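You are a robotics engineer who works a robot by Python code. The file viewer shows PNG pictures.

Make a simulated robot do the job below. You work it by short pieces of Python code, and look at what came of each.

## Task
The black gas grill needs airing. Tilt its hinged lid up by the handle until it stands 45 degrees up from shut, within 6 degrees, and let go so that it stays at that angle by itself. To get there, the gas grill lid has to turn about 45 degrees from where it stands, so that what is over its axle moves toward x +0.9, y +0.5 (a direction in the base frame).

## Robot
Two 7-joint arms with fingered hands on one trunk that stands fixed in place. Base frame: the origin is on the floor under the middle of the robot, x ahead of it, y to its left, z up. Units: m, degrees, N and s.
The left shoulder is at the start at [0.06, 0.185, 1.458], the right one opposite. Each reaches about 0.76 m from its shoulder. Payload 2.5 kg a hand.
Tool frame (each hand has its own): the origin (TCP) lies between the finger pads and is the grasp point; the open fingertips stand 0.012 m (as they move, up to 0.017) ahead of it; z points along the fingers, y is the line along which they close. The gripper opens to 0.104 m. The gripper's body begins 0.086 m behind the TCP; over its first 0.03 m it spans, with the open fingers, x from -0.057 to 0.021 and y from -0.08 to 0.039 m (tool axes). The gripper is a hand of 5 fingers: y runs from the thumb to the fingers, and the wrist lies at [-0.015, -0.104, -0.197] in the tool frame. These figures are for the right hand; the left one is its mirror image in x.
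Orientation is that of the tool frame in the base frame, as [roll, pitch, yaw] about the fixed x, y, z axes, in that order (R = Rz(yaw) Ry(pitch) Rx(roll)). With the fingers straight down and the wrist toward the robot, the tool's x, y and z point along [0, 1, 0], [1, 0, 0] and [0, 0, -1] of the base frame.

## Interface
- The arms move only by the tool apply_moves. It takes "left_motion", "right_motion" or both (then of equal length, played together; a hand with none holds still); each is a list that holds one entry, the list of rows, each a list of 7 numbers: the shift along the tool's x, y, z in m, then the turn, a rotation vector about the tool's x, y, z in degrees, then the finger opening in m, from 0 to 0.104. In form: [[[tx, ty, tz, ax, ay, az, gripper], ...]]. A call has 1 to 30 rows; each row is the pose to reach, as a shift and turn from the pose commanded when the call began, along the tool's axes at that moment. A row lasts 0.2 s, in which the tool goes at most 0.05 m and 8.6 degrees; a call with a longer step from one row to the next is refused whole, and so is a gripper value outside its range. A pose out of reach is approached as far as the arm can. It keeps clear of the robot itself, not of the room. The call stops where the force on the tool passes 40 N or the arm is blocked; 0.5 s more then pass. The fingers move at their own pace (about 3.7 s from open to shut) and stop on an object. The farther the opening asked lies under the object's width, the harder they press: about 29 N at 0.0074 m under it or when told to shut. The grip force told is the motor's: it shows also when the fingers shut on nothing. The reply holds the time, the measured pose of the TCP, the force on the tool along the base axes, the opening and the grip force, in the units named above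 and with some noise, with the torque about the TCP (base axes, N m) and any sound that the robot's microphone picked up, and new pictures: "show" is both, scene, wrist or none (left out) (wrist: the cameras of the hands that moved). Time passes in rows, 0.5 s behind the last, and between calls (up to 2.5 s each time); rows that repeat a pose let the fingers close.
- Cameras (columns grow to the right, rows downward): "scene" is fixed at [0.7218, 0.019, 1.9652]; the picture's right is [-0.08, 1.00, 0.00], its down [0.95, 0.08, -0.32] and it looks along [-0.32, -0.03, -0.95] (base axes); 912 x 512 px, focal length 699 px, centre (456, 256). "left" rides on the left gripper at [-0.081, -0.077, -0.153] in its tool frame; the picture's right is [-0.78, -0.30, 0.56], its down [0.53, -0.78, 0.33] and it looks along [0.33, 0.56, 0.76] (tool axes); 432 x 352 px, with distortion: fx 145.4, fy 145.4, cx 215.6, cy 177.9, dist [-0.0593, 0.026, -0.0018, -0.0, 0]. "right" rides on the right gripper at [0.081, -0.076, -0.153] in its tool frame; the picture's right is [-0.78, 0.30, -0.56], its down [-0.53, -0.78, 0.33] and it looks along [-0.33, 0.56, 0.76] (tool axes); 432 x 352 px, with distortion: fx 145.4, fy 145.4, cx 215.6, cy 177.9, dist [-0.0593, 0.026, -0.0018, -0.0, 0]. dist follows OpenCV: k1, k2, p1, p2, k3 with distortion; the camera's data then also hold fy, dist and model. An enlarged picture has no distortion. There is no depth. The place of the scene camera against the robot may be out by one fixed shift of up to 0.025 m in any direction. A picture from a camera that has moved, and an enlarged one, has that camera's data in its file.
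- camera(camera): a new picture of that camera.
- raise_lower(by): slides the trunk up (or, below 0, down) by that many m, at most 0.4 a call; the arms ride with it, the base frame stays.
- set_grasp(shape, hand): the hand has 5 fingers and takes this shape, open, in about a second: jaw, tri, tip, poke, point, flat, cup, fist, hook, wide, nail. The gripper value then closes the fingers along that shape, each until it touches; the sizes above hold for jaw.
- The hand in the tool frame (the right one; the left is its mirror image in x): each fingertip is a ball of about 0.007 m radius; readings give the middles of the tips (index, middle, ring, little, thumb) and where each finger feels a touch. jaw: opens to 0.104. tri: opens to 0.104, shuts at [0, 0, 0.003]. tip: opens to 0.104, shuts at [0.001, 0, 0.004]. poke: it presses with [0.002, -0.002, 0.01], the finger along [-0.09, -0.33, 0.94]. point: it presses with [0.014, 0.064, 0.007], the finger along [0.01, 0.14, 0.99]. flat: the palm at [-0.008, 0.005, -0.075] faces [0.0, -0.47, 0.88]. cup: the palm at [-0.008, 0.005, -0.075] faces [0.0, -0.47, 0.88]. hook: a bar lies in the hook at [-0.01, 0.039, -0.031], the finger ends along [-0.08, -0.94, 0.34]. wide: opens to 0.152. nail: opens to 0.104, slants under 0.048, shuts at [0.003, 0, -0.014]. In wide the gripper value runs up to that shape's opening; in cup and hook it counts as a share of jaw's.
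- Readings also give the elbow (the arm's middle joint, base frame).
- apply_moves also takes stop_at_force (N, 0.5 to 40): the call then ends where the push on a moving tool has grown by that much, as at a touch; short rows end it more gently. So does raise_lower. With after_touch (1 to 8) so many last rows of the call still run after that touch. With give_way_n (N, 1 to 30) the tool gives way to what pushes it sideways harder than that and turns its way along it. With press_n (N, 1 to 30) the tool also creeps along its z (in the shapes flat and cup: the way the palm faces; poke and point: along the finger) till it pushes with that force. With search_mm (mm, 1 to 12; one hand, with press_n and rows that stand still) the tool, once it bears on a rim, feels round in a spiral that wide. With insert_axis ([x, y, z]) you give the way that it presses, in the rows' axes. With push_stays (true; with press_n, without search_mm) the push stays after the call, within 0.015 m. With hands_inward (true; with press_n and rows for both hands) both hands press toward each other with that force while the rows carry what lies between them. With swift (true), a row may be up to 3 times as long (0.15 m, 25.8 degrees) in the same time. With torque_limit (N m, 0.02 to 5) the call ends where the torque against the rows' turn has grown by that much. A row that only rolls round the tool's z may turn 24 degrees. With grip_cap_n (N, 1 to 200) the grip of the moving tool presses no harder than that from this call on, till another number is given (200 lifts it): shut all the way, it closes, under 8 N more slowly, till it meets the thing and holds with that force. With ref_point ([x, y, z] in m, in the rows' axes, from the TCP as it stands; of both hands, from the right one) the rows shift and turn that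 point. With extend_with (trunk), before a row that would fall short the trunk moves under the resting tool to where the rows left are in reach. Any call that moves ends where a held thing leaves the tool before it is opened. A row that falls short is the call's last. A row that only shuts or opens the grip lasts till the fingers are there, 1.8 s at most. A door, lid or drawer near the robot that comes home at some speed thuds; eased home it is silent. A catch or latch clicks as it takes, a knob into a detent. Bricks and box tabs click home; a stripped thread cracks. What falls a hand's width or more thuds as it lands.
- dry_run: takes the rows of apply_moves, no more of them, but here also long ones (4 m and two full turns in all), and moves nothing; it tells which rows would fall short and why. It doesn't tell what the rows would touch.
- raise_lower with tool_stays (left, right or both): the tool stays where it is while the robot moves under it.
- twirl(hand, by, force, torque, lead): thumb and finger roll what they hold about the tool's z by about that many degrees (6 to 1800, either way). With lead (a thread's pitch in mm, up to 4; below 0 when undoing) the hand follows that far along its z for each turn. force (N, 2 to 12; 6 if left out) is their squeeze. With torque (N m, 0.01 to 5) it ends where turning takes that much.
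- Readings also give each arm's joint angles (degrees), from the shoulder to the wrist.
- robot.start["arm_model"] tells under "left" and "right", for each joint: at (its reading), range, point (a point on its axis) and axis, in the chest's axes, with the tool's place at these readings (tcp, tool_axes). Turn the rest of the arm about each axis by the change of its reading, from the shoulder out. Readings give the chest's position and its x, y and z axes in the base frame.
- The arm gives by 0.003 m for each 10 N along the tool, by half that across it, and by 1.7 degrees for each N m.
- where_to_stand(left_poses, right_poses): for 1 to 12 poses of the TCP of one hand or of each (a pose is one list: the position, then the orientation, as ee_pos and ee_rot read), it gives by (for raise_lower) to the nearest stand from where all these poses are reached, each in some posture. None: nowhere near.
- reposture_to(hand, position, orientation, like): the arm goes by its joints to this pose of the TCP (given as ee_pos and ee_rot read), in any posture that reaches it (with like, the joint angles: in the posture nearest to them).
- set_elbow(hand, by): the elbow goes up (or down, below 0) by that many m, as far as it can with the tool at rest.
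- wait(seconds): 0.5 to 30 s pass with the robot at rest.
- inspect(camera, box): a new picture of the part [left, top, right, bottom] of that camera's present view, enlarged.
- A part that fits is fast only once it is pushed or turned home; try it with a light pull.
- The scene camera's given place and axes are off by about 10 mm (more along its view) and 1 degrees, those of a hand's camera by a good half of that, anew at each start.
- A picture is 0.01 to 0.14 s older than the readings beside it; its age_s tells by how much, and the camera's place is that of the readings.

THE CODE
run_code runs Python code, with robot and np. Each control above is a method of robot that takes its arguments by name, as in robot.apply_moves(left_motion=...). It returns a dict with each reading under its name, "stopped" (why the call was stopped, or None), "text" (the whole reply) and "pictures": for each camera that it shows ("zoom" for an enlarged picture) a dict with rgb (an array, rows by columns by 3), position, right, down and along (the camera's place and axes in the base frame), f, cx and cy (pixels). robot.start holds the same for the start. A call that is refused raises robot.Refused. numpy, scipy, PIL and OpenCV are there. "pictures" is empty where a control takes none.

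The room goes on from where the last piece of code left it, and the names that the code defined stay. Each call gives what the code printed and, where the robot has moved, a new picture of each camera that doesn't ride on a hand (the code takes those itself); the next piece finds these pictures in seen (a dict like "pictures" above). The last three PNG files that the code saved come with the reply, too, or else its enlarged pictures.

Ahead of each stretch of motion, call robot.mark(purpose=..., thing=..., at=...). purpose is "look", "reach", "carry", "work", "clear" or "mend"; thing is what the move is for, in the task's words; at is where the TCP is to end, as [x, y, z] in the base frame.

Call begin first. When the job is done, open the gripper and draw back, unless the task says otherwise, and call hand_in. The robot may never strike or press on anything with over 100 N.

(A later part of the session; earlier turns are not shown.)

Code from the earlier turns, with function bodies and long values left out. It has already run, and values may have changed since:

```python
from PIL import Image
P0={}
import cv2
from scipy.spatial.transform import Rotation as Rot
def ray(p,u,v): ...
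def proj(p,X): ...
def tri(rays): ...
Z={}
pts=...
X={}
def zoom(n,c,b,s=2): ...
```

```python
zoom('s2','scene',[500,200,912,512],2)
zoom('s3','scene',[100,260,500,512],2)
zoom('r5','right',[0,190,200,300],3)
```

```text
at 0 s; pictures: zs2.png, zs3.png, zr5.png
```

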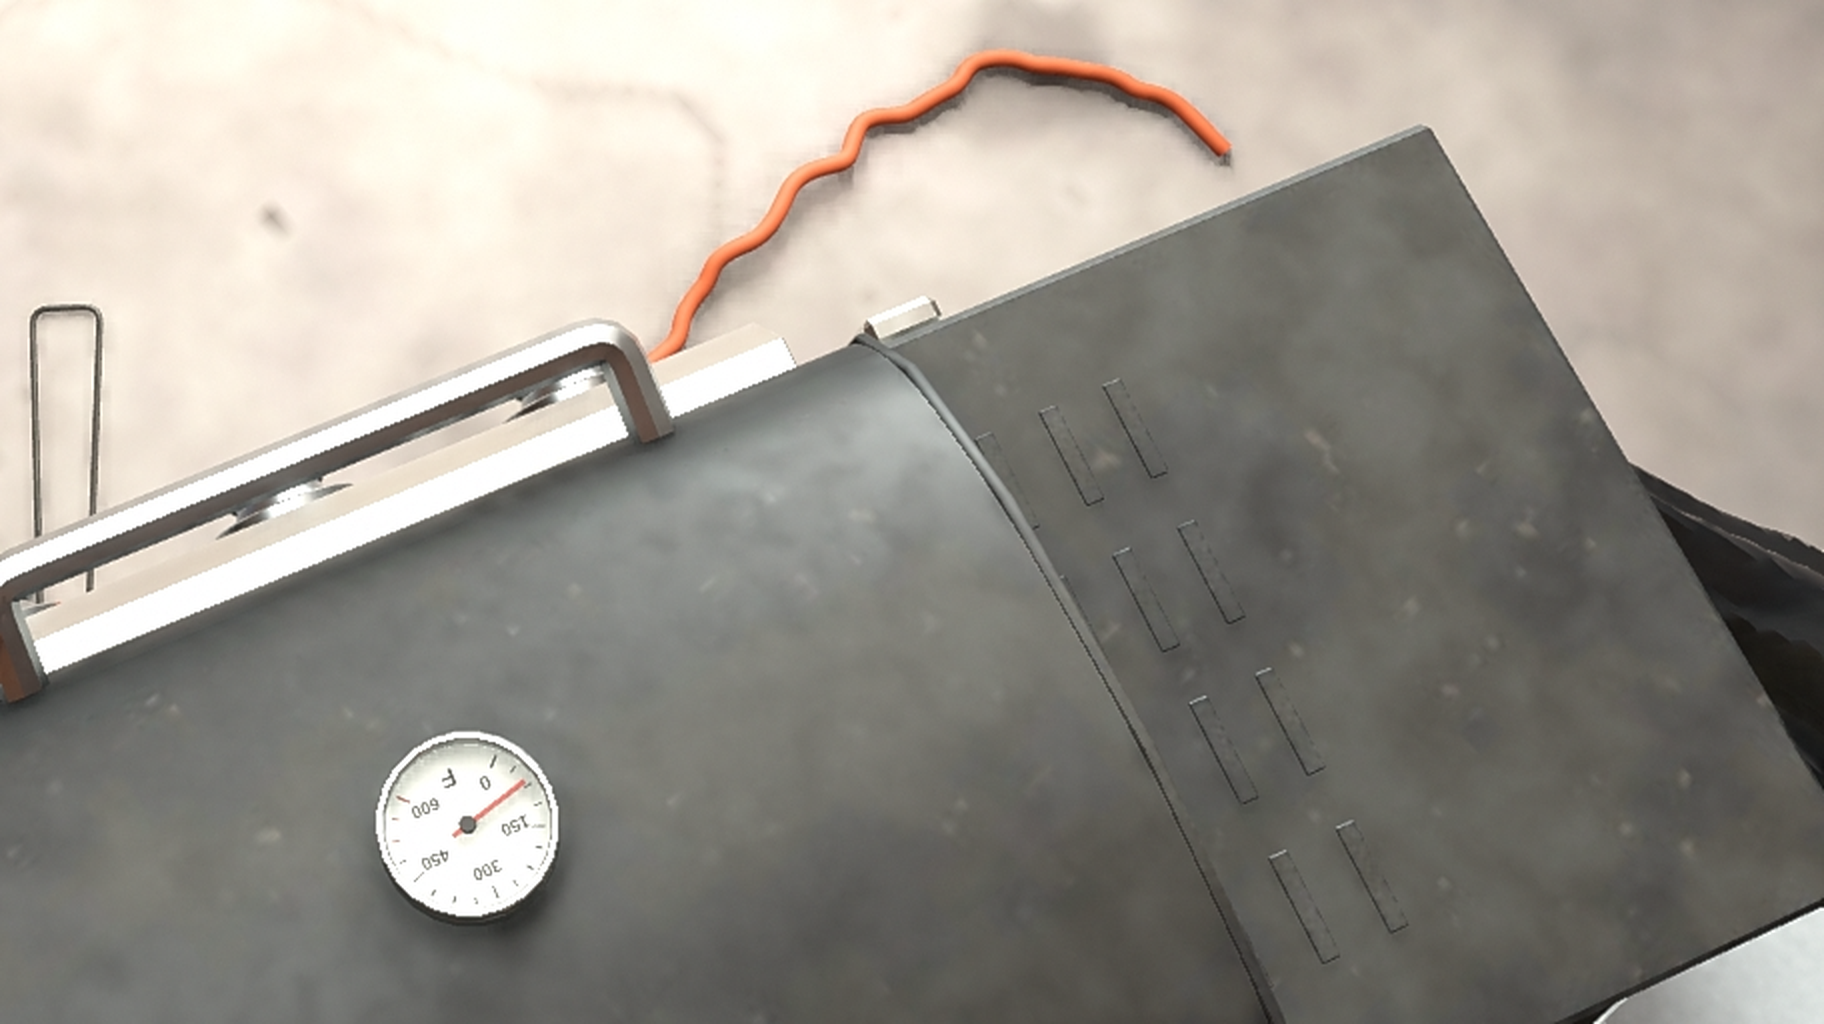

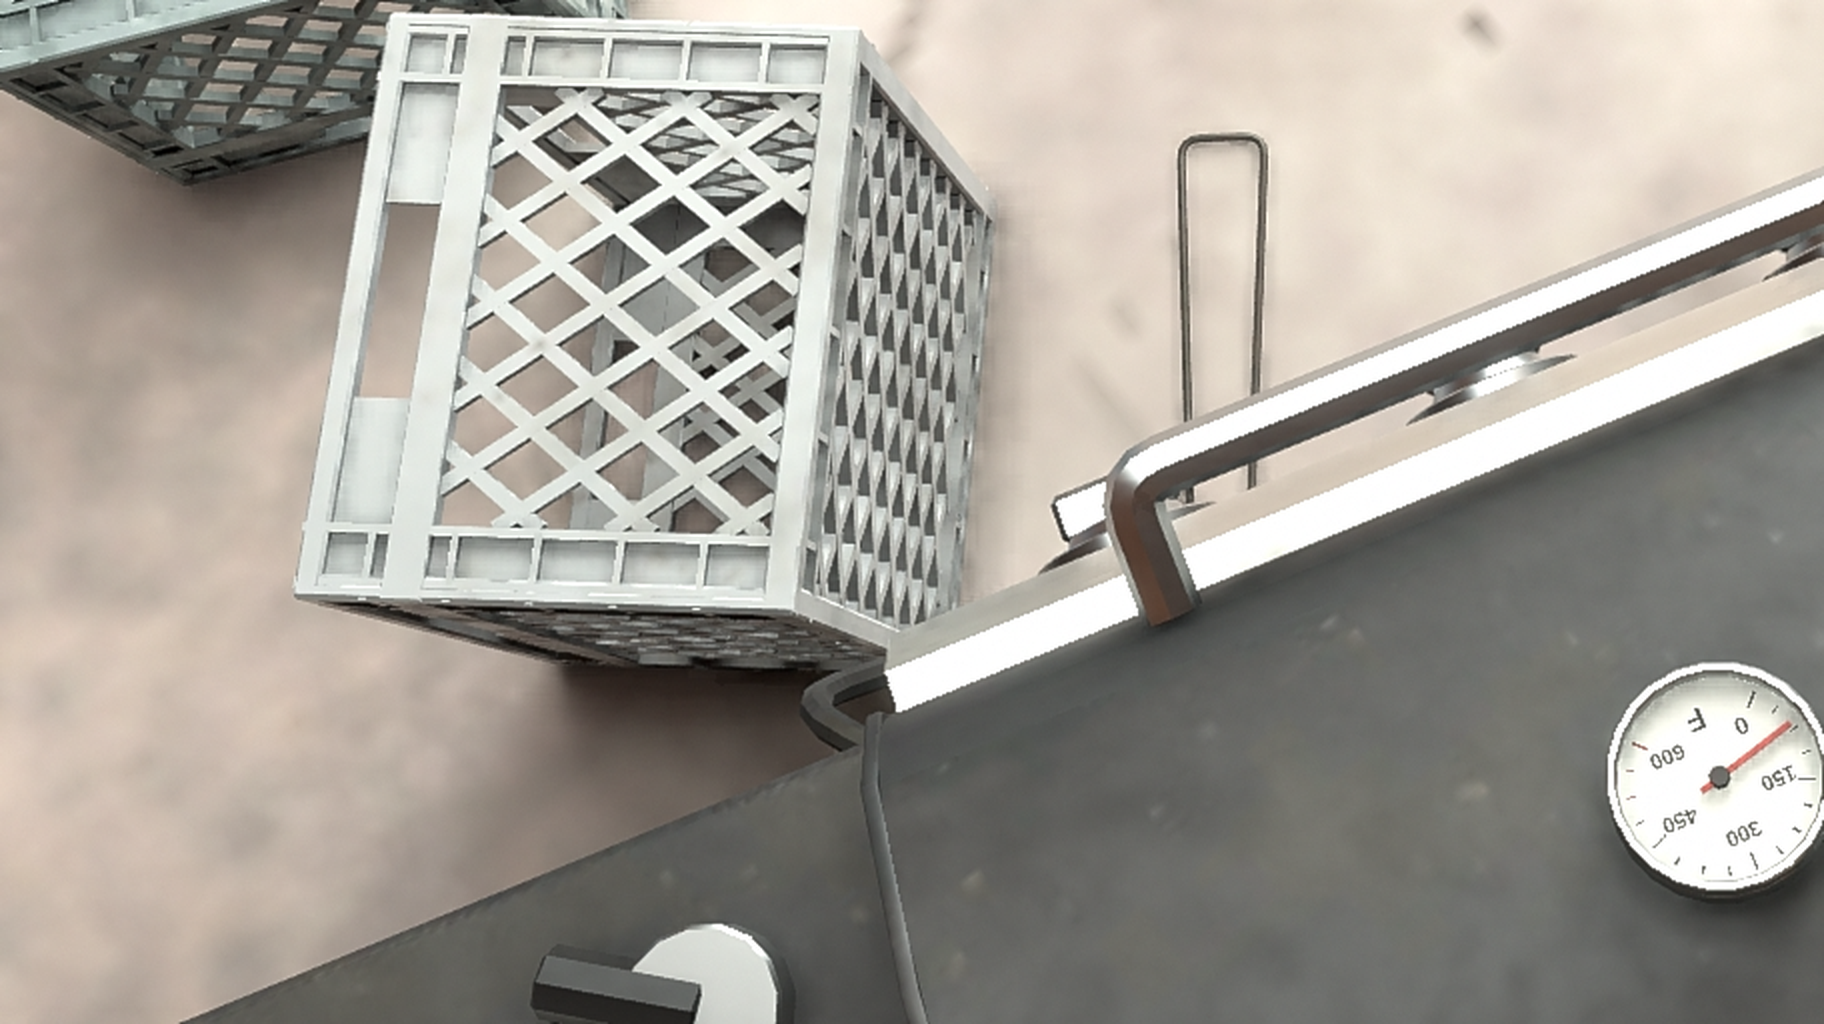

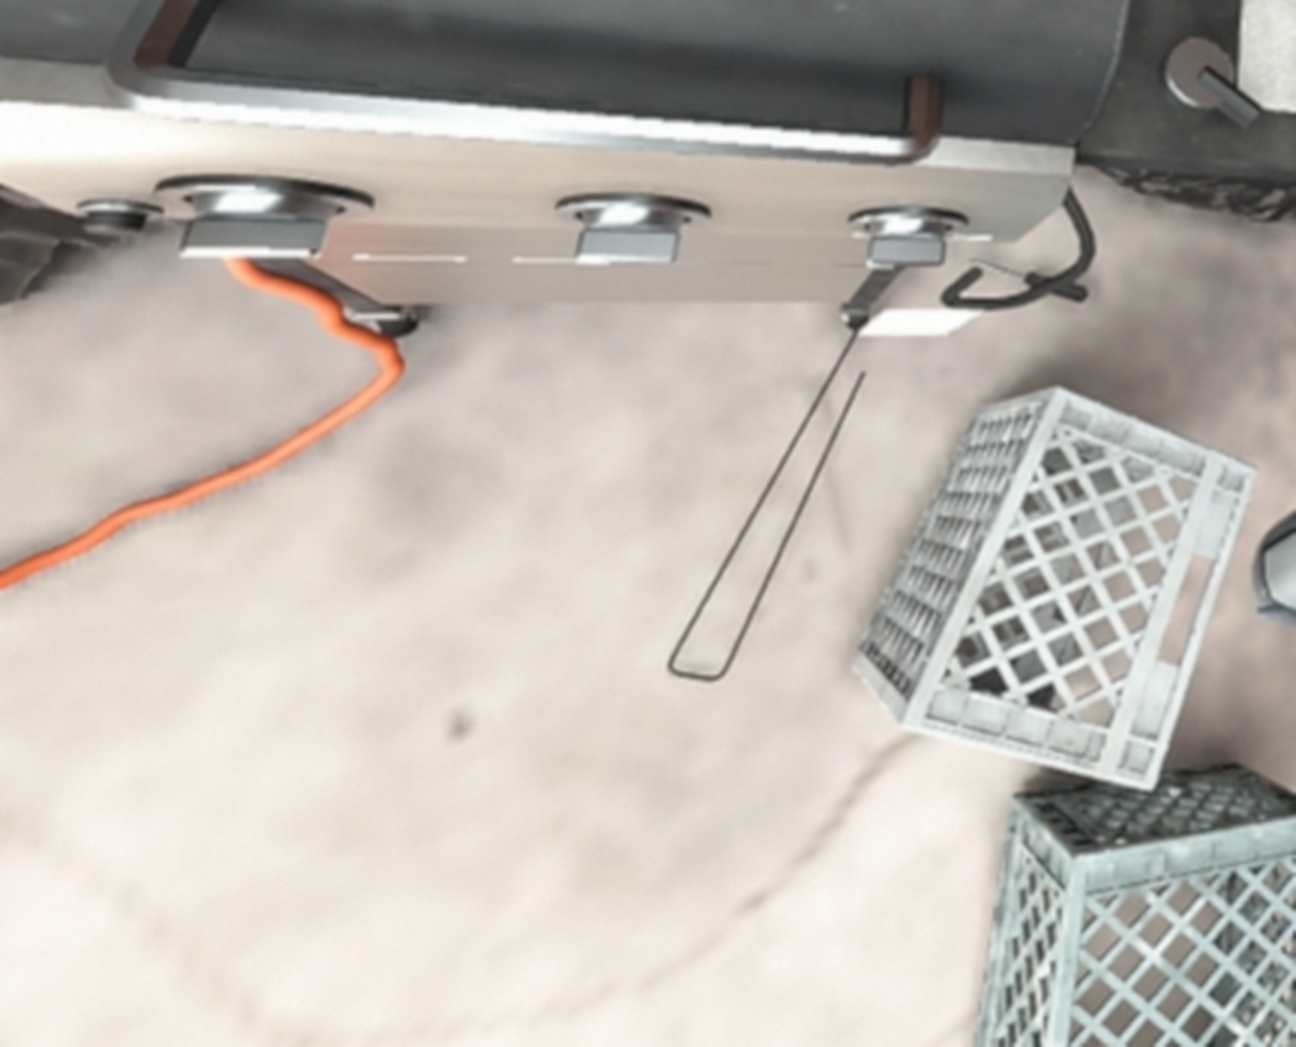

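```python
from scipy.optimize import least_squares
Z['s0']=P0['scene'];Z['l0']=P0['left'];Z['r0']=P0['right']
SC={k:(2 if k[0]=='s' else 3) for k in Z}
SC.update(s=1,l=1,r=1)
OBS={
'thermo':{'s2':(468,824),'l3':(243,827),'r4':(931,873)},
'spot':{'s2':(273,217),'l4':(1065,489),'r5':(459,723)},
'wire':{'s3':(1224,137),'l4':(1187,323),'r5':(696,677)},
'cord':{'s2':(1226,151),'l4':(348,854)},
'shelfFL':{'s2':(1430,130),'l4':(84,636)},
'postL':{'s2':(651,440),'r3':(397,357),'l2':(990,520)},
'postR':{'s3':(1172,620),'l3':(843,710),'r2':(320,753)},
'panR':{'s3':(888,671),'l3':(1125,601),'r2':(528,890)},
'panL':{'s2':(783,337),'l2':(968,818)},
'c1':{'s3':(797,610),'r5':(1059,388)},'c2':{'s3':(860,32),'r5':(903,727)},'c3':{'s3':(391,15),'r5':(1152,788)},'c4':{'s3':(296,595),'r5':(1256,467)},
'press':{'s3':(699,1000),'l3':(1005,322),'r2':(710,755)},
'paper':{'l3':(709,231),'r2':(765,571)},
'sp1':{'s2':(860,515),'l2':(703,506),'r4':(105,865)},
'sp2':{'s2':(268,836),'l3':(438,716),'r2':(168,458)},
'backL':{'l2':(156,288),'r4':(207,218)},
'backR':{'l3':(137,262),'r2':(615,155)},
'slot1':{'s2':(1113,381),'l2':(607,962)},
'slot2':{'s2':(1400,930),'l2':(213,598)},
'shelfRB':{'r2':(947,408),'l0':(901,212)},
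'table':{'r2':(660,154),'l0':(760,316)},
'cornL':{'s2':(613,350),'r3':(335,480),'l2':(1110,585)},
'cornR':{'s3':(1135,495),'l3':(1005,722),'r2':(318,845)},
}
def px(n,uv): s=SC[n]; return ((uv[0]+.5)/s-.5,(uv[1]+.5)/s-.5)
names=list(OBS)
RAYS={k:[(n[0],)+ray(Z[n],*px(n,uv)) for n,uv in v.items()] for k,v in OBS.items()}
X0=np.array([tri([(o,d) for c,o,d in RAYS[k]])[0] for k in names])
ci={'s':0,'l':1,'r':2}
def Rm(e): return Rot.from_euler('xyz',e,degrees=True).as_matrix()
S=robot.start
tips=[(np.array(S['right_ee_pos'])+Rm(S['right_ee_rot'])@S['right_fingertips'][0],(370,470)),(np.array(S['left_ee_pos'])+Rm(S['left_ee_rot'])@S['left_fingertips'][0],(1420,283))]
def corr(cam,c,o,d):
    q=cam[ci[c]]; return o+q[:3],Rot.from_rotvec(q[3:]).apply(d)
def res(x):
    cam=x[:18].reshape(3,6);P=x[18:].reshape(-1,3);r=[]
    for k,p in zip(names,P):
        for c,o,d in RAYS[k]:
            o,d=corr(cam,c,o,d);v=(p-o)/np.linalg.norm(p-o)
            r+=list(np.cross(v,d)/(0.004 if k.startswith('corn') or k in('table','shelfRB','press') else 0.0015))
    D=dict(zip(names,P))
    r+=[D['spot'][2]/.003,(D['wire'][2]-.003)/.004,(D['cord'][2]-.008)/.008,(D['postL'][2]-D['postR'][2])/.001,(D['panL'][2]-D['panR'][2])/.001,(D['slot1'][2]-D['slot2'][2])/.001,(D['slot1'][2]-D['paper'][2])/.002,(D['backL'][2]-D['backR'][2])/.002]
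    for T,uv in tips:
        o,d=corr(cam,'s',*ray(Z['s0'],*px('s0',uv)));r+=list(np.cross(T-o,d)/.003)
    r+=list(cam[0,:3]/.015)+list(cam[0,3:]/.015)
    for i in (1,2): r+=list(cam[i,:3]/.004)+list(cam[i,3:]/.008)
    return np.array(r)
sol=least_squares(res,np.r_[np.zeros(18),X0.ravel()],loss='soft_l1')
CAM=sol.x[:18].reshape(3,6);D=dict(zip(names,sol.x[18:].reshape(-1,3)))
print(sol.cost,CAM[:,:3].round(4),np.degrees(CAM[:,3:]).round(2))
a=(D['panL']-D['panR'])+(D['postL']-D['postR']);a[2]=0;a/=np.linalg.norm(a);fw=np.array([a[1],-a[0],0]);up=np.array([0,0,1.])
print(a,fw,np.degrees(np.arctan2(fw[1],fw[0])))
O=(D['cornL']+D['cornR'])/2;O[2]=0
for k in names: print(k,D[k].round(4),np.round([(D[k]-O)@fw,(D[k]-O)@a,D[k][2]],4),tri([corr(CAM,*r) for r in RAYS[k]])[1])
```

```text
13.930176732577566 [[ 0.0126  0.0198 -0.0032]
 [ 0.0019  0.0011 -0.0074]
 [-0.0013  0.      0.0073]] [[-0.18 -0.26 -0.08]
 [ 0.28 -0.39  0.23]
 [ 0.03  0.24  0.06]]
[-0.44938464  0.89333837  0.        ] [0.89333837 0.44938464 0.        ] 26.704209666451913
thermo [0.6884 0.0857 1.0383] [ 1.6650e-01 -1.0000e-04  1.0383e+00] [0.0007, 0.0003, 0.0005]
spot [ 0.1278 -0.0636  0.0005] [-0.4014  0.1184  0.0005] [0.0019, 0.0009, 0.001]
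wire [ 0.2234 -0.2416  0.0021] [-0.3961 -0.0835  0.0021] [0.0018, 0.0009, 0.001]
cord [-0.0021  0.7852  0.0071] [-0.136   0.9351  0.0071] [0.0006, 0.0006]
shelfFL [0.3018 0.5607 0.8625] [0.0345 0.5979 0.8625] [0.0007, 0.0007]
postL [0.5128 0.1641 0.9512] [0.0448 0.1488 0.9512] [0.0013, 0.0008, 0.0014]
postR [ 0.6459 -0.1008  0.9513] [ 0.0446 -0.1477  0.9513] [0.0016, 0.0003, 0.0015]
panR [ 0.6664 -0.2188  0.8708] [ 0.01   -0.2623  0.8708] [0.0006, 0.0009, 0.0007]
panL [0.438  0.2349 0.8708] [0.0098 0.2457 0.8708] [0.0001, 0.0001]
c1 [ 0.6107 -0.3809  0.4139] [-0.1127 -0.382   0.4139] [0.0013, 0.0013]
c2 [ 0.2823 -0.4017  0.3981] [-0.4153 -0.2531  0.3981] [0.0012, 0.0012]
c3 [ 0.2997 -0.6615  0.4211] [-0.5166 -0.4929  0.4211] [0.0003, 0.0003]
c4 [ 0.6245 -0.6429  0.4214] [-0.218  -0.6223  0.4214] [0.0017, 0.0017]
press [ 0.7874 -0.2661  0.888 ] [ 0.0968 -0.3589  0.888 ] [0.0017, 0.0017, 0.0025]
paper [ 0.9376 -0.2468  0.8671] [ 0.2397 -0.4091  0.8671] [0.0002, 0.0002]
sp1 [0.5486 0.2446 1.0066] [0.113  0.2046 1.0066] [0.0005, 0.0001, 0.0005]
sp2 [0.6977 0.0085 1.0145] [ 0.1401 -0.0733  1.0145] [0.0002, 0.0003, 0.0002]
backL [0.7861 0.4285 0.9972] [0.4078 0.2622 0.9972] [0.0002, 0.0002]
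backR [ 1.0208 -0.0378  0.9964] [ 0.4079 -0.2598  0.9964] [0.0003, 0.0003]
slot1 [0.4463 0.3964 0.8671] [0.0898 0.3862 0.8671] [0.0001, 0.0001]
slot2 [0.6924 0.5194 0.8671] [0.3649 0.3855 0.8671] [0.0001, 0.0001]
shelfRB [ 1.1608 -0.306   0.8748] [ 0.4124 -0.5623  0.8748] [0.0009, 0.0009]
table [ 1.3862 -0.0124  0.6985] [ 0.7458 -0.4014  0.6985] [0.004, 0.004]
cornL [0.4747 0.1441 0.9593] [0.0017 0.1481 0.9593] [0.0009, 0.0034, 0.003]
cornR [ 0.6046 -0.1221  0.9644] [-0.0017 -0.1481  0.9644] [0.0026, 0.0021, 0.0009]
at 0 s; pictures: none, as the robot has not moved
```

```python
def G(P): P=np.array(P)-O; return np.array([P@fw,P@a,P[2]])
def W(f,s,z): return O+f*fw+s*a+z*up
def cray(n,uv): return corr(CAM,n[0],*ray(Z[n],*px(n,uv)))
def onplane(n,uv,nrm,c):
    o,d=cray(n,uv);t=(c-(o-O)@nrm)/(d@nrm);return G(o+t*d)
print('right rim')
for uv in [(137,262),(235,227),(470,225),(773,289),(992,384),(1067,490),(1058,583)]: print(onplane('l3',uv,a,-.262).round(4))
print('left rim, scene')
for uv in [(856,341),(910,368),(1000,490),(1140,735)]: print(onplane('s2',uv,a,.262).round(4))
print('left rim r4')
for uv in [(207,218),(98,250)]: print(onplane('r4',uv,a,.266).round(4))
print('shelf rear',onplane('l2',(257,377),up,.867),onplane('l2',(20,728),up,.867),onplane('s2',(1700,958),up,.867),onplane('r2',(640,307),up,.867))
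print('lid foot',onplane('l2',(900,806),up,.871),onplane('r2',(535,850),up,.871),onplane('r3',(100,468),up,.871))
# bar tangent lines in the f-z plane
L=[]
for n,u1,u2 in [('s2',(400,390),(400,437)),('s3',(1350,355),(1350,417)),('r3',(700,518),(700,586)),('r2',(150,814),(150,866)),('l3',(830,930),(935,930))]:
    pr=[]
    for uv in (u1,u2):
        o,d=cray(n,uv);o=G(o)[[0,2]];d=np.array([d@fw,d[2]]);d/=np.linalg.norm(d);pr.append(d)
    m=pr[0]+pr[1];m/=np.linalg.norm(m);L.append((np.array([o[0],0,o[1]]),np.array([m[0],0,m[1]])))
    print(n,o,m,'dia',np.arccos(pr[0]@pr[1])*np.linalg.norm(o-[0,.953]))
print(tri(L))
```

```text
right rim
[ 0.4117 -0.262   0.9928]
[ 0.3502 -0.262   1.02  ]
[ 0.241  -0.262   1.0311]
[ 0.131  -0.262   1.0115]
[ 0.0608 -0.262   0.9765]
[ 0.0335 -0.262   0.9277]
[ 0.0304 -0.262   0.8745]
left rim, scene
[0.0327 0.262  0.9221]
[0.0605 0.262  0.9752]
[0.1261 0.262  1.0095]
[0.2357 0.262  1.0275]
left rim r4
[0.413  0.266  0.9924]
[0.3516 0.266  1.0181]
shelf rear [0.42561752 0.27603573 0.867     ] [0.42289596 0.51578099 0.867     ] [0.42625682 0.50458555 0.867     ] [ 0.42016207 -0.32227487  0.867     ]
lid foot [0.03193899 0.25755045 0.871     ] [ 0.033042   -0.26546265  0.871     ] [0.02966979 0.22394856 0.871     ]
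s2 [0.18648596 1.96197031] [-0.19098006 -0.98159392] dia 0.019414496166406583
s3 [0.18648596 1.96197031] [-0.18997374 -0.98178917] dia 0.02042378575679001
r3 [-0.17974996  1.55631143] [ 0.27761558 -0.96069225] dia 0.02005115561890662
r2 [-0.17974996  1.55631143] [ 0.28172853 -0.95949416] dia 0.021142844942117135
l3 [-0.13692322  1.5960993 ] [ 0.19836636 -0.98012794] dia 0.02516337504075646
(array([-0.00747225,  0.        ,  0.96299179]), [0.0004, 0.0006, 0.0008, 0.0019, 0.0013])
at 0 s; pictures: none, as the robot has not moved
```

```python
BAR=np.array([-0.006,0.959]);HIN=np.array([0.44,0.872])
def Rt(p):
    p=np.radians(p);z=np.cos(p)*fw-np.sin(p)*up;y=np.sin(p)*fw+np.cos(p)*up
    return np.c_[np.cross(y,z),y,z]
def arc(th,s,bar=None,hin=None):
    bar=BAR if bar is None else bar;hin=HIN if hin is None else hin
    H=W(hin[0],s,hin[1]);return H+Rot.from_rotvec(a*np.radians(th)).apply(W(bar[0],s,bar[1])-H)
def eul(R): return Rot.from_matrix(R).as_euler('xyz',degrees=True)
print(Rt(30),G(arc(45,0)))
AM=robot.start['arm_model']
def fk(h,q,chest):
    m=AM[h];R=np.eye(3);t=np.zeros(3);pts=[]
    for i in range(7):
        p=np.array(m['point'][i]);Ri=Rot.from_rotvec(np.array(m['axis'][i])*np.radians(q[i]-m['at'][i])).as_matrix()
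        pts.append(R@p+t+chest)
        t=R@(p-Ri@p)+t;R=R@Ri
    return R@m['tcp']+t+chest,R@np.array(m['tool_axes']).T,pts
for h,s in [('right',0.03),('left',0.03),('left',0.07)]:
    for p in (15,25,35):
        poses=[list(arc(t,s))+list(eul(Rt(p+t))) for t in (0,15,30,45,50)]
        r=robot.where_to_stand(**{h+'_poses':poses})
        wr=[np.array(x[:3])+Rm(x[3:])@[-.015 if h=='right' else .015,-.104,-.197] for x in poses]
        sh=np.array([.06,-.185 if h=='right' else .185,1.30])
        print(h,s,p,r['text'][:200].replace('\n',' | '),np.round([np.linalg.norm(w-sh) for w in wr],3))
```

```text
[[-0.44938464  0.44666919  0.77365373]
 [ 0.89333837  0.22469232  0.38917851]
 [ 0.          0.8660254  -0.5       ]] [ 1.86148666e-01 -3.53779069e-17  1.24888791e+00]
right 0.03 15 by: None [0.489 0.394 0.407 0.519 0.569]
right 0.03 25 by: None [0.456 0.378 0.417 0.547 0.601]
right 0.03 35 by: None [0.427 0.372 0.437 0.58  0.636]
left 0.03 15 by: None [0.524 0.424 0.407 0.481 0.521]
left 0.03 25 by: None [0.495 0.408 0.411 0.504 0.547]
left 0.03 35 by: None [0.469 0.398 0.423 0.531 0.577]
left 0.07 15 by: None [0.5   0.395 0.375 0.455 0.497]
left 0.07 25 by: None [0.47  0.376 0.38  0.479 0.524]
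left 0.07 35 by: None [0.442 0.365 0.393 0.507 0.555]
at 0 s; pictures: scene
```

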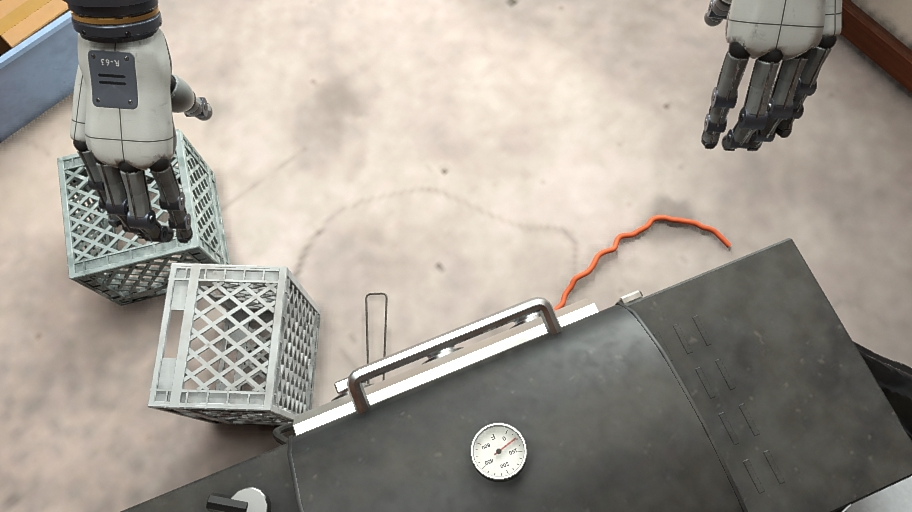

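```python
def ik(h,T,R,chest,q0,w=0.002):
    rg=np.array(AM[h]['range']);q0=np.clip(q0,rg[:,0]+1.1,rg[:,1]-1.1)
    def f(q):
        t,r,_=fk(h,q,chest);return np.r_[(t-T)*100,np.degrees(Rot.from_matrix(r@R.T).as_rotvec())*.5,(q-q0)*w]
    s=least_squares(f,q0,bounds=(rg[:,0]+1,rg[:,1]-1));return s.x,np.linalg.norm(s.fun[:6])
for h,s in [('right',0.03),('left',0.07)]:
    for p in (5,15,25,35):
        poses=[[float(v) for v in list(arc(t,s))+list(eul(Rt(p+t)))] for t in (0,15,30,45)]
        print(h,s,p,[robot.where_to_stand(**{h+'_poses':[x]})['by'] for x in poses],robot.where_to_stand(**{h+'_poses':poses})['by'])
for h in AM:
    pt=np.array(AM[h]['point']);print(np.linalg.norm(pt[3]-pt[1]),np.linalg.norm(pt[5]-pt[3]))
```

```text
right 0.03 5 [-0.3, -0.2, -0.1, -0.1] -0.2
right 0.03 15 [-0.3, -0.1, -0.1, None] None
right 0.03 25 [-0.2, -0.1, -0.1, None] None
right 0.03 35 [-0.2, -0.1, -0.1, None] None
left 0.07 5 [-0.3, -0.2, -0.1, -0.1] -0.3
left 0.07 15 [-0.3, -0.1, -0.1, -0.1] -0.3
left 0.07 25 [-0.3, -0.1, 0.0, 0.0] -0.2
left 0.07 35 [-0.2, -0.1, 0.0, 0.0] -0.1
0.2707353689490902 0.2607503403641115
0.27075429821149655 0.26080471621502554
at 0 s; pictures: scene
```

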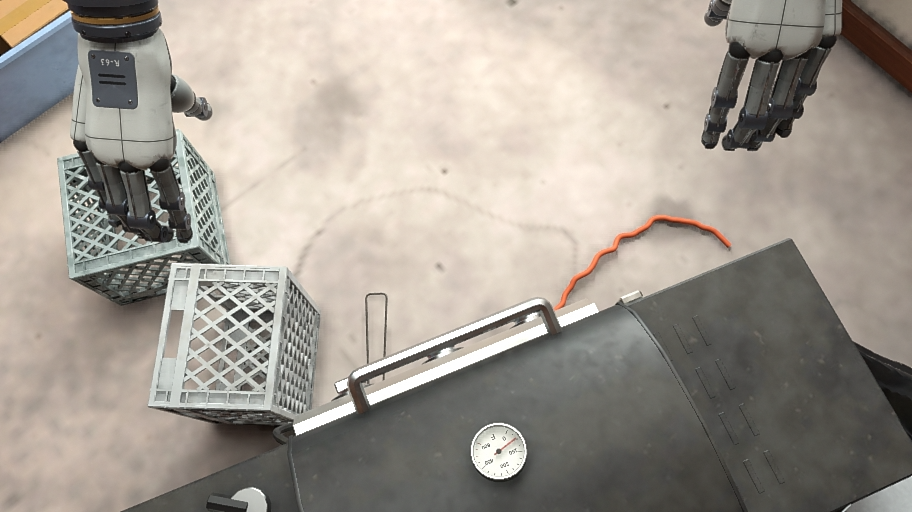

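```python
from scipy.spatial.transform import Slerp
SG=0.065;PG=22
def bez(P,t):
    P=[np.array(p,float) for p in P]
    while len(P)>1: P=[(1-t)*P[i]+t*P[i+1] for i in range(len(P)-1)]
    return P[0]
def rows(T0,R0,poses,g):
    g=np.broadcast_to(g,(len(poses),))
    return [[[float(v) for v in np.r_[R0.T@(T-T0),np.degrees(Rot.from_matrix(R0.T@R).as_rotvec()),gi]] for (T,R),gi in zip(poses,g)]]
def ease(n):
    t=np.arange(1,n+1)/n;return 0.4*t+0.6*(0.5-0.5*np.cos(np.pi*t))
for dz in (-0.2,):
    ch=np.array(S['chest position'])+[0,0,dz]
    T0=np.array(S['left_ee_pos'])+[0,0,dz];R0=Rm(S['left_ee_rot'])
    pre=arc(0,SG)-0.07*Rt(PG)[:,2]
    sl=Slerp([0,1],Rot.from_matrix([R0,Rt(PG)]))
    path=[(bez([T0,pre-0.05*Rt(PG)[:,2]+[0,0,.03],pre],t),sl(t).as_matrix()) for t in ease(14)]
    path+=[(arc(t,SG),Rt(PG+t)) for t in range(0,51,5)]
    q=np.array(S['left_joint angles'])
    for T,R in path:
        q,e=ik('left',T,R,ch,q);pt=fk('left',q,ch)[2]
        print(T.round(3),q.round(0),round(e,2),pt[3].round(2),pt[5].round(2))
```

```text
[0.393 0.215 1.235] [-13. 118.  45. 125.  97. -72.  55.] 0.0 [0.11 0.42 1.39] [0.28 0.23 1.43]
[0.394 0.194 1.214] [-16. 121.  44. 131.  89. -69.  67.] 0.0 [0.11 0.41 1.4 ] [0.27 0.2  1.4 ]
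[0.396 0.17  1.189] [-21. 126.  45. 138.  78. -67.  83.] 0.0 [0.13 0.39 1.41] [0.26 0.17 1.37]
[0.399 0.145 1.161] [-28. 136.  46. 143.  64. -69. 104.] 0.14 [0.17 0.36 1.43] [0.25 0.14 1.32]
[0.403 0.119 1.132] [-46. 146.  55. 143.  53. -84. 118.] 0.9 [0.23 0.32 1.41] [0.24 0.1  1.28]
[0.407 0.095 1.103] [-65. 146.  62. 143.  38. -99. 119.] 2.01 [0.28 0.32 1.35] [0.24 0.08 1.24]
[0.413 0.075 1.076] [-65. 146.  55. 143.  28. -97. 124.] 5.82 [0.28 0.32 1.34] [0.24 0.1  1.22]
[0.418 0.059 1.052] [-65. 146.  48. 143.  20. -96. 127.] 9.47 [0.28 0.32 1.34] [0.24 0.11 1.2 ]
[0.424 0.047 1.032] [-65. 146.  43. 143.  13. -97. 130.] 12.74 [0.28 0.32 1.34] [0.24 0.12 1.19]
[0.43  0.04  1.016] [-65. 146.  40. 143.   8. -99. 132.] 15.53 [0.28 0.32 1.34] [0.24 0.12 1.18]
[0.435 0.036 1.004] [ -65.  146.   37.  142.    4. -100.  134.] 17.8 [0.28 0.33 1.34] [0.24 0.13 1.17]
[0.44  0.035 0.995] [ -65.  146.   35.  141.    1. -101.  135.] 19.55 [0.28 0.33 1.34] [0.24 0.13 1.16]
[0.444 0.036 0.989] [ -65.  146.   33.  141.   -1. -102.  135.] 20.82 [0.28 0.33 1.34] [0.25 0.14 1.16]
[0.447 0.037 0.985] [ -65.  146.   32.  140.   -3. -103.  136.] 21.66 [0.27 0.33 1.34] [0.25 0.14 1.16]
[0.505 0.066 0.959] [-65. 146.  29. 132.  -3. -95. 139.] 21.43 [0.27 0.33 1.34] [0.28 0.16 1.14]
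[0.513 0.071 0.998] [-65. 146.  34. 131.   2. -95. 136.] 17.88 [0.28 0.33 1.34] [0.29 0.14 1.15]
[0.525 0.076 1.035] [-65. 146.  40. 130.   7. -95. 133.] 14.53 [0.28 0.32 1.34] [0.3  0.13 1.17]
[0.539 0.083 1.071] [-65. 146.  46. 127.  13. -93. 129.] 11.47 [0.28 0.32 1.34] [0.32 0.11 1.19]
[0.556 0.092 1.106] [-65. 146.  52. 123.  19. -91. 123.] 8.82 [0.28 0.32 1.34] [0.33 0.1  1.21]
[0.575 0.102 1.139] [-65. 146.  58. 117.  25. -88. 117.] 6.69 [0.28 0.32 1.35] [0.36 0.1  1.24]
[0.597 0.113 1.17 ] [-65. 146.  64. 110.  32. -84. 109.] 5.25 [0.28 0.32 1.35] [0.38 0.09 1.28]
[0.622 0.125 1.199] [-65. 146.  69. 101.  38. -80.  99.] 4.62 [0.27 0.32 1.35] [0.41 0.1  1.31]
[0.648 0.138 1.225] [-65. 146.  74.  92.  45. -75.  89.] 4.88 [0.27 0.32 1.35] [0.44 0.12 1.35]
[0.677 0.153 1.249] [-65. 146.  77.  82.  51. -71.  80.] 6.03 [0.27 0.32 1.35] [0.47 0.14 1.38]
[0.707 0.168 1.27 ] [-65. 146.  79.  74.  57. -67.  71.] 7.95 [0.27 0.32 1.35] [0.48 0.17 1.4 ]
at 0 s; pictures: none, as the robot has not moved
```

```python
rng=np.random.default_rng(0)
def margin(h,q):
    rg=np.array(AM[h]['range']);return np.minimum(q-rg[:,0],rg[:,1]-q).min()
import time
t0=time.time()
for h,s,p,dz in [('left',.065,25,-.15),('left',.065,20,-.2),('right',.04,5,-.2),('right',.04,25,-.15)]:
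    ch=np.array(S['chest position'])+[0,0,dz];rg=np.array(AM[h]['range']);qs=np.array(S[h+'_joint angles'])
    out=[]
    for i in range(14):
        q,e=ik(h,arc(0,s),Rt(p),ch,rng.uniform(rg[:,0],rg[:,1]) if i else qs)
        if e>.05: continue
        Q=[q];em=0
        for t in (10,20,30,40,47):
            q,e=ik(h,arc(t,s),Rt(p+t),ch,q);Q.append(q);em=max(em,e)
        out.append((np.abs(Q[0]-qs).max(),Q,em))
    print(h,s,p,dz,qs)
    for d,Q,em in sorted(out,key=lambda x:x[0]):
        print('  ',round(d),Q[0].round(0),Q[-1].round(0),round(em,1),round(min(margin(h,q) for q in Q)),fk(h,Q[0],ch)[2][3].round(2))
    print(time.time()-t0)
```

```text
left 0.065 25 -0.15 [-12.5 117.1  45.2 119.4 101.6 -75.3  48.1]
   162 [  33.    4.  -89.   61.  -60. -101.  116.] [ 85.   7. -44.  50.   9. -84.  48.] 0.0 14 [0.21 0.18 1.08]
   173 [ 27.   4. -77.  61. -71. -95. 113.] [ 82.   4. -33.  50.  -0. -84.  43.] 0.0 20 [0.19 0.18 1.07]
   189 [  51.   -1. -123.   61.  158.  113.  -49.] [  79.   -4.  -16.   50.  163.   83. -145.] 0.0 1 [0.26 0.16 1.13]
   233 [   3.  -17.  -21.   61. -131.  -63.  119.] [ 78. -14.   7.  50. -39. -78.  25.] 0.0 1 [0.09 0.1  1.05]
   244 [   1.  -22.  -13.   61. -142.  -59.  124.] [ 78. -14.   7.  50. -39. -78.  25.] 0.0 1 [0.09 0.08 1.06]
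1.3742256164550781
left 0.065 20 -0.2 [-12.5 117.1  45.2 119.4 101.6 -75.3  48.1]
   139 [ -1. -22. -15.  71.  36.  57. -60.] [  82.  -14.    6.   50.  140.   78. -156.] 0.0 1 [0.07 0.08 1.01]
   139 [ -1. -22. -15.  71.  36.  57. -60.] [  82.  -14.    6.   50.  140.   78. -156.] 0.0 1 [0.07 0.08 1.01]
   139 [ -1. -22. -15.  71.  36.  57. -60.] [  82.  -14.    6.   50.  140.   78. -156.] 0.0 1 [0.07 0.08 1.01]
   152 [ 11.  -2. -47.  71.  76.  76. -74.] [  82.  -10.   -4.   50.  150.   81. -152.] 0.0 11 [0.12 0.16 0.99]
   152 [  47.    6. -107.   71.  -45. -114.  116.] [ 94.  11. -60.  50.  21. -83.  54.] 0.0 1 [0.25 0.2  1.07]
   160 [  39.    8.  -95.   71.  -59. -107.  110.] [ 90.   8. -47.  50.  10. -84.  48.] 0.0 8 [0.23 0.2  1.05]
2.9177298545837402
right 0.04 5 -0.2 [  80.6   51.   -47.   104.2 -115.7   99.6 -139.8]
   160 [  9. -20.   8.  54. -43.  63.  20.] [ 100.  -22.  -48.    3. -119.   27.  171.] 3.0 1 [ 0.12 -0.1   1.01]
   161 [  9. -22.  12.  54. -48.  64.  22.] [ 100.  -22.  -48.    3. -119.   27.  171.] 3.0 1 [ 0.12 -0.09  1.01]
   168 [ 26.  10. -68.  54.  52.  66. -20.] [ 115.  -17. -146.   31.  133.  -12.   24.] 3.1 1 [ 0.19 -0.21  1.02]
   180 [ 32.  11. -81.  53.  65.  70. -23.] [ 115.  -17. -146.   31.  133.  -12.   24.] 3.1 1 [ 0.2  -0.22  1.03]
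   182 [ 33.  11. -82.  54.  66.  71. -23.] [ 115.  -17. -146.   31.  133.  -12.   24.] 3.1 1 [ 0.21 -0.22  1.03]
   248 [  10.  -22.   12.   53.  132.  -64. -158.] [ 85. -22. -13.  31.  10. -41.   2.] 0.0 1 [ 0.12 -0.09  1.01]
   248 [  10.  -22.   12.   53.  132.  -64. -158.] [ 85. -22. -13.  31.  10. -41.   2.] 0.0 1 [ 0.12 -0.09  1.01]
   298 [  31.   11.  -78.   53. -118.  -69.  158.] [ 96. -10. -72.  31.  52. -32.  27.] 0.0 13 [ 0.2  -0.22  1.03]
   311 [  17.    3.  -44.   54. -156.  -58.  171.] [ 100.  -22.  -48.    3. -119.   27.  171.] 3.0 1 [ 0.15 -0.19  1.  ]
5.47394323348999
right 0.04 25 -0.15 [  80.6   51.   -47.   104.2 -115.7   99.6 -139.8]
   177 [  2. -22.   7.  69. -62.  40.  37.] [  99.  -22.  -17.    3. -151.   43.  171.] 3.7 1 [ 0.09 -0.09  1.06]
   177 [  2. -22.   7.  69. -62.  40.  37.] [  99.  -22.  -17.    3. -151.   43.  171.] 3.7 1 [ 0.09 -0.09  1.06]
   187 [ 25.  17. -70.  69.  71.  45. -35.] [ 104.  -21. -126.    9.  129.  -39.    3.] 4.1 1 [ 0.18 -0.25  1.07]
   219 [  47.   17. -109.   69.  104.   67.  -36.] [ 104.  -21. -127.    9.  131.  -39.    3.] 4.1 1 [ 0.25 -0.25  1.12]
   284 [  26.   17.  -72.   69. -107.  -46.  144.] [ 99. -21. -60.   9.  61. -44.   4.] 3.0 2 [ 0.18 -0.25  1.07]
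   285 [  24.   16.  -67.   69. -112.  -43.  146.] [ 99. -21. -59.   9.  60. -44.   4.] 3.0 2 [ 0.17 -0.24  1.07]
   292 [  63.    6. -141.   69.  -50.  -84.  153.] [101. -21. -89.   9.  90. -42.   5.] 3.0 2 [ 0.29 -0.2   1.17]
8.568401098251343
at 0 s; pictures: none, as the robot has not moved
```

```python
SG=0.065;PG=25;dz=-0.15
pre=arc(0,SG)-0.08*Rt(PG)[:,2]
robot.mark(purpose='reach',thing='gas grill lid handle',at=[float(v) for v in arc(0,SG)])
r=robot.raise_lower(by=dz);print(r['text'])
ch=np.array(r['chest position']);T0=np.array(r['left_ee_pos']);R0=Rm(r['left_ee_rot']);q0=np.array(r['left_joint angles'])
sl=Slerp([0,1],Rot.from_matrix([R0,Rt(PG)]))
path=[(bez([T0,pre+[0,0,.08],pre],t),sl(t).as_matrix()) for t in ease(15)]
print(robot.dry_run(left_motion=rows(T0,R0,path,0.07))['text'])
qp,e=ik('left',pre,Rt(PG),ch,np.array([20,4,-70,75,-71,-95,113.]));print(qp.round(0),e)
for t in np.linspace(0,1,11):
    T,R,pt=fk('left',q0+(qp-q0)*t,ch);print(T.round(3),G(T).round(3),R[:,2].round(2),pt[3].round(2),pt[5].round(2))
```

```text
t: 2.4
left_ee_pos: [0.3915, 0.2291, 1.3018]
left_ee_rot: [-180.0, -0.1, 90.1]
left_wrist_force: [0.3, 0.3, 0.4]
left_moment: [0.0, -0.04, -0.02]
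left_width: 0.1037
left_gripper_force: 0.1
left_shape: jaw
left_fingertips: [[-0.0063, 0.0586, 0.0033], [0.0107, 0.0594, 0.0036], [0.0285, 0.0599, -0.0004], [0.0422, 0.057, -0.0185], [-0.0001, -0.0582, 0.0021]]
left_joint angles: [-12.5, 117.3, 45.6, 118.9, 102.1, -75.6, 47.8]
left_elbow: [0.1032, 0.4183, 1.4355]
right_ee_pos: [0.4913, -0.2182, 1.2479]
right_ee_rot: [180.0, 0.0, 90.0]
right_wrist_force: [0.5, 0.0, 0.2]
right_moment: [0.0, 0.02, -0.02]
right_width: 0.1035
right_gripper_force: 0.1
right_shape: jaw
right_fingertips: [[0.0056, 0.0575, 0.0036], [-0.0116, 0.0583, 0.0041], [-0.0273, 0.0594, -0.0009], [-0.0423, 0.0568, -0.0187], [-0.0004, -0.0596, 0.0019]]
right_joint angles: [81.5, 51.0, -47.6, 103.8, -115.2, 99.7, -139.7]
right_elbow: [0.241, -0.3855, 1.2912]
trunk travel left (down, up): [-0.703, 0.237]
chest position: [-0.0004, 0.0005, 1.305]
chest axes: [[1.0, 0.0, 0.0001], [0.0, 1.0, 0.0], [-0.0001, 0.0, 1.0]]
left hand would fall short: row 7, 8, 9, 10, 11, 12, 13, 14, 15 (row 7: joint 1, 2 at its end (1 is at the shoulder); short by 0.03 m and 5.0 degrees; another posture of the arm reaches the last pose; with extend_with the robot looks for a place from which the rows are in reach)
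left fingertips at the last pose, as now bent (base frame): [[0.468, 0.041, 1.043], [0.461, 0.056, 1.044], [0.451, 0.07, 1.046], [0.427, 0.075, 1.052], [0.42, 0.023, 0.938]]
[  19.    4.  -77.   78.  -81. -101.   99.] 0.00023258034826638857
[0.391 0.23  1.301] [-0.034  0.262  1.301] [-0. -0. -1.] [0.1  0.42 1.44] [0.29 0.25 1.5 ]
[0.423 0.338 1.264] [0.042 0.345 1.264] [ 0.05 -0.   -1.  ] [0.09 0.44 1.39] [0.31 0.32 1.46]
[0.424 0.431 1.199] [0.085 0.427 1.199] [ 0.04  0.03 -1.  ] [0.08 0.45 1.33] [0.32 0.37 1.39]
[0.406 0.492 1.115] [0.097 0.489 1.115] [-0.02  0.09 -1.  ] [0.08 0.45 1.28] [0.33 0.4  1.31]
[0.383 0.516 1.029] [0.087 0.521 1.029] [-0.12  0.17 -0.98] [0.08 0.44 1.22] [0.34 0.4  1.22]
[0.367 0.505 0.955] [0.068 0.519 0.955] [-0.19  0.27 -0.94] [0.09 0.42 1.17] [0.34 0.37 1.13]
[0.368 0.463 0.901] [0.05  0.481 0.901] [-0.19  0.41 -0.89] [0.1  0.38 1.12] [0.34 0.31 1.06]
[0.388 0.392 0.874] [0.036 0.409 0.874] [-0.07  0.54 -0.84] [0.11 0.34 1.09] [0.33 0.22 1.  ]
[0.419 0.293 0.878] [0.019 0.306 0.878] [ 0.17  0.62 -0.77] [0.13 0.29 1.07] [0.31 0.13 0.98]
[0.444 0.17  0.917] [-0.014  0.185  0.917] [ 0.49  0.59 -0.64] [0.14 0.24 1.05] [0.28 0.03 0.97]
[0.44  0.034 0.993] [-0.079  0.065  0.993] [ 0.81  0.41 -0.42] [0.15 0.18 1.05] [ 0.23 -0.05  0.98]
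at 2 s; pictures: scene
```

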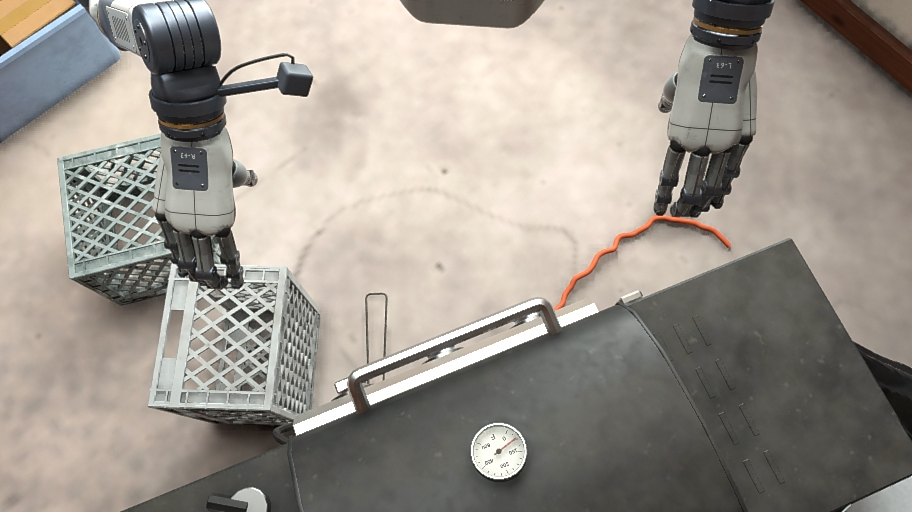

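```python
YAW=12
def Rg(p,yaw=None): return Rt(p)@Rot.from_rotvec([0,-np.radians(YAW if yaw is None else yaw),0]).as_matrix()
pre=arc(0,SG)-0.08*Rt(PG)[:,2]
sl=Slerp([0,1],Rot.from_matrix([R0,Rg(PG)]))
tail=[(arc(t,SG),Rg(PG+t)) for t in (0,12,24,36,47)]
for nm,C,k in [('a',[[.46,.2,1.15]],1),('b',[[.52,.25,1.1]],1),('c',[[.55,.25,1.2],[.45,.15,1.05]],1),('d',[[.4,.25,1.05]],2),('e',[[.6,.3,1.3],[.5,.2,1.05]],.6),('f',[[.42,.35,1.15],[.4,.2,1.0]],2)]:
    path=[(bez([T0]+C+[pre],t),sl(min(1,t**k)).as_matrix()) for t in ease(20)]
    print(nm,robot.dry_run(left_motion=rows(T0,R0,path+tail,0.07))['text'].split('\n')[0])
# self-motion at the present pose
def ik_el(h,T,R,chest,q0,ez):
    rg=np.array(AM[h]['range']);q0=np.clip(q0,rg[:,0]+1.1,rg[:,1]-1.1)
    def f(q):
        t,r,pt=fk(h,q,chest);return np.r_[(t-T)*100,np.degrees(Rot.from_matrix(r@R.T).as_rotvec())*.5,(pt[3][2]-ez)*10,(q-q0)*.002]
    s=least_squares(f,q0,bounds=(rg[:,0]+1,rg[:,1]-1));return s.x,np.linalg.norm(s.fun[:6])
q=q0
for ez in np.arange(1.42,1.1,-.04):
    q,e=ik_el('left',T0,R0,ch,q,ez);print(q.round(0),round(e,2),fk('left',q,ch)[2][3].round(3))
```

```text
a left hand would fall short: row 8, 9, 10, 11, 12, 13, 14, 15, 16, 17, 18, 19, 20, 21, 22, 23, 24, 25 (row 8: joint 4 at its end (1 is at the shoulder); short by 0.015 m and 3.0 degrees; another posture of the arm reaches the last pose; with extend_with the robot looks for a place from which the rows are in reach)
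b left hand would fall short: row 12, 13, 14, 15, 16, 17, 18, 19, 20, 21, 22, 23, 24, 25 (row 12: joint 1, 2 at its end (1 is at the shoulder); short by 0.019 m and 3.0 degrees; another posture of the arm reaches the last pose; with extend_with the robot looks for a place from which the rows are in reach)
c left hand would fall short: row 12, 13, 14, 15, 16, 17, 18, 19, 20, 21, 22, 23, 24, 25 (row 12: joint 1, 2 at its end (1 is at the shoulder); short by 0.024 m and 4.0 degrees; another posture of the arm reaches the last pose; with extend_with the robot looks for a place from which the rows are in reach)
d left hand would fall short: row 10, 11, 12, 13, 14, 15, 16, 17, 18, 19, 20, 21, 22, 23, 24, 25 (row 10: joint 4 at its end (1 is at the shoulder); short by 0.021 m and 4.0 degrees; another posture of the arm reaches the last pose; with extend_with the robot looks for a place from which the rows are in reach)
e left hand would fall short: row 12, 13, 14, 15, 16, 17, 18, 19, 20, 21, 22, 23, 24, 25 (row 12: joint 1, 2 at its end (1 is at the shoulder); short by 0.018 m and 2.0 degrees; another posture of the arm reaches the last pose; with extend_with the robot looks for a place from which the rows are in reach)
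f left hand would fall short: row 13, 14, 15, 16, 17, 18, 19, 20, 21, 22, 23, 24, 25 (row 13: joint 1, 2 at its end (1 is at the shoulder); short by 0.021 m and 4.0 degrees; another posture of the arm reaches the last pose; with extend_with the robot looks for a place from which the rows are in reach)
[-21. 115.  56. 119.  99. -80.  49.] 0.0 [0.116 0.424 1.421]
[-48. 111.  88. 119.  93. -92.  50.] 0.0 [0.147 0.43  1.382]
[-65. 112. 108. 119.  89. -98.  50.] 0.01 [0.165 0.428 1.361]
[-65. 112. 108. 119.  89. -98.  50.] 0.03 [0.165 0.429 1.361]
[-65. 112. 108. 119.  89. -98.  50.] 0.06 [0.165 0.429 1.361]
[-65. 112. 108. 119.  89. -98.  50.] 0.08 [0.164 0.429 1.361]
[-65. 112. 108. 119.  89. -98.  50.] 0.1 [0.164 0.429 1.361]
[-65. 112. 108. 119.  89. -98.  50.] 0.12 [0.164 0.429 1.36 ]
at 2 s; pictures: scene
```

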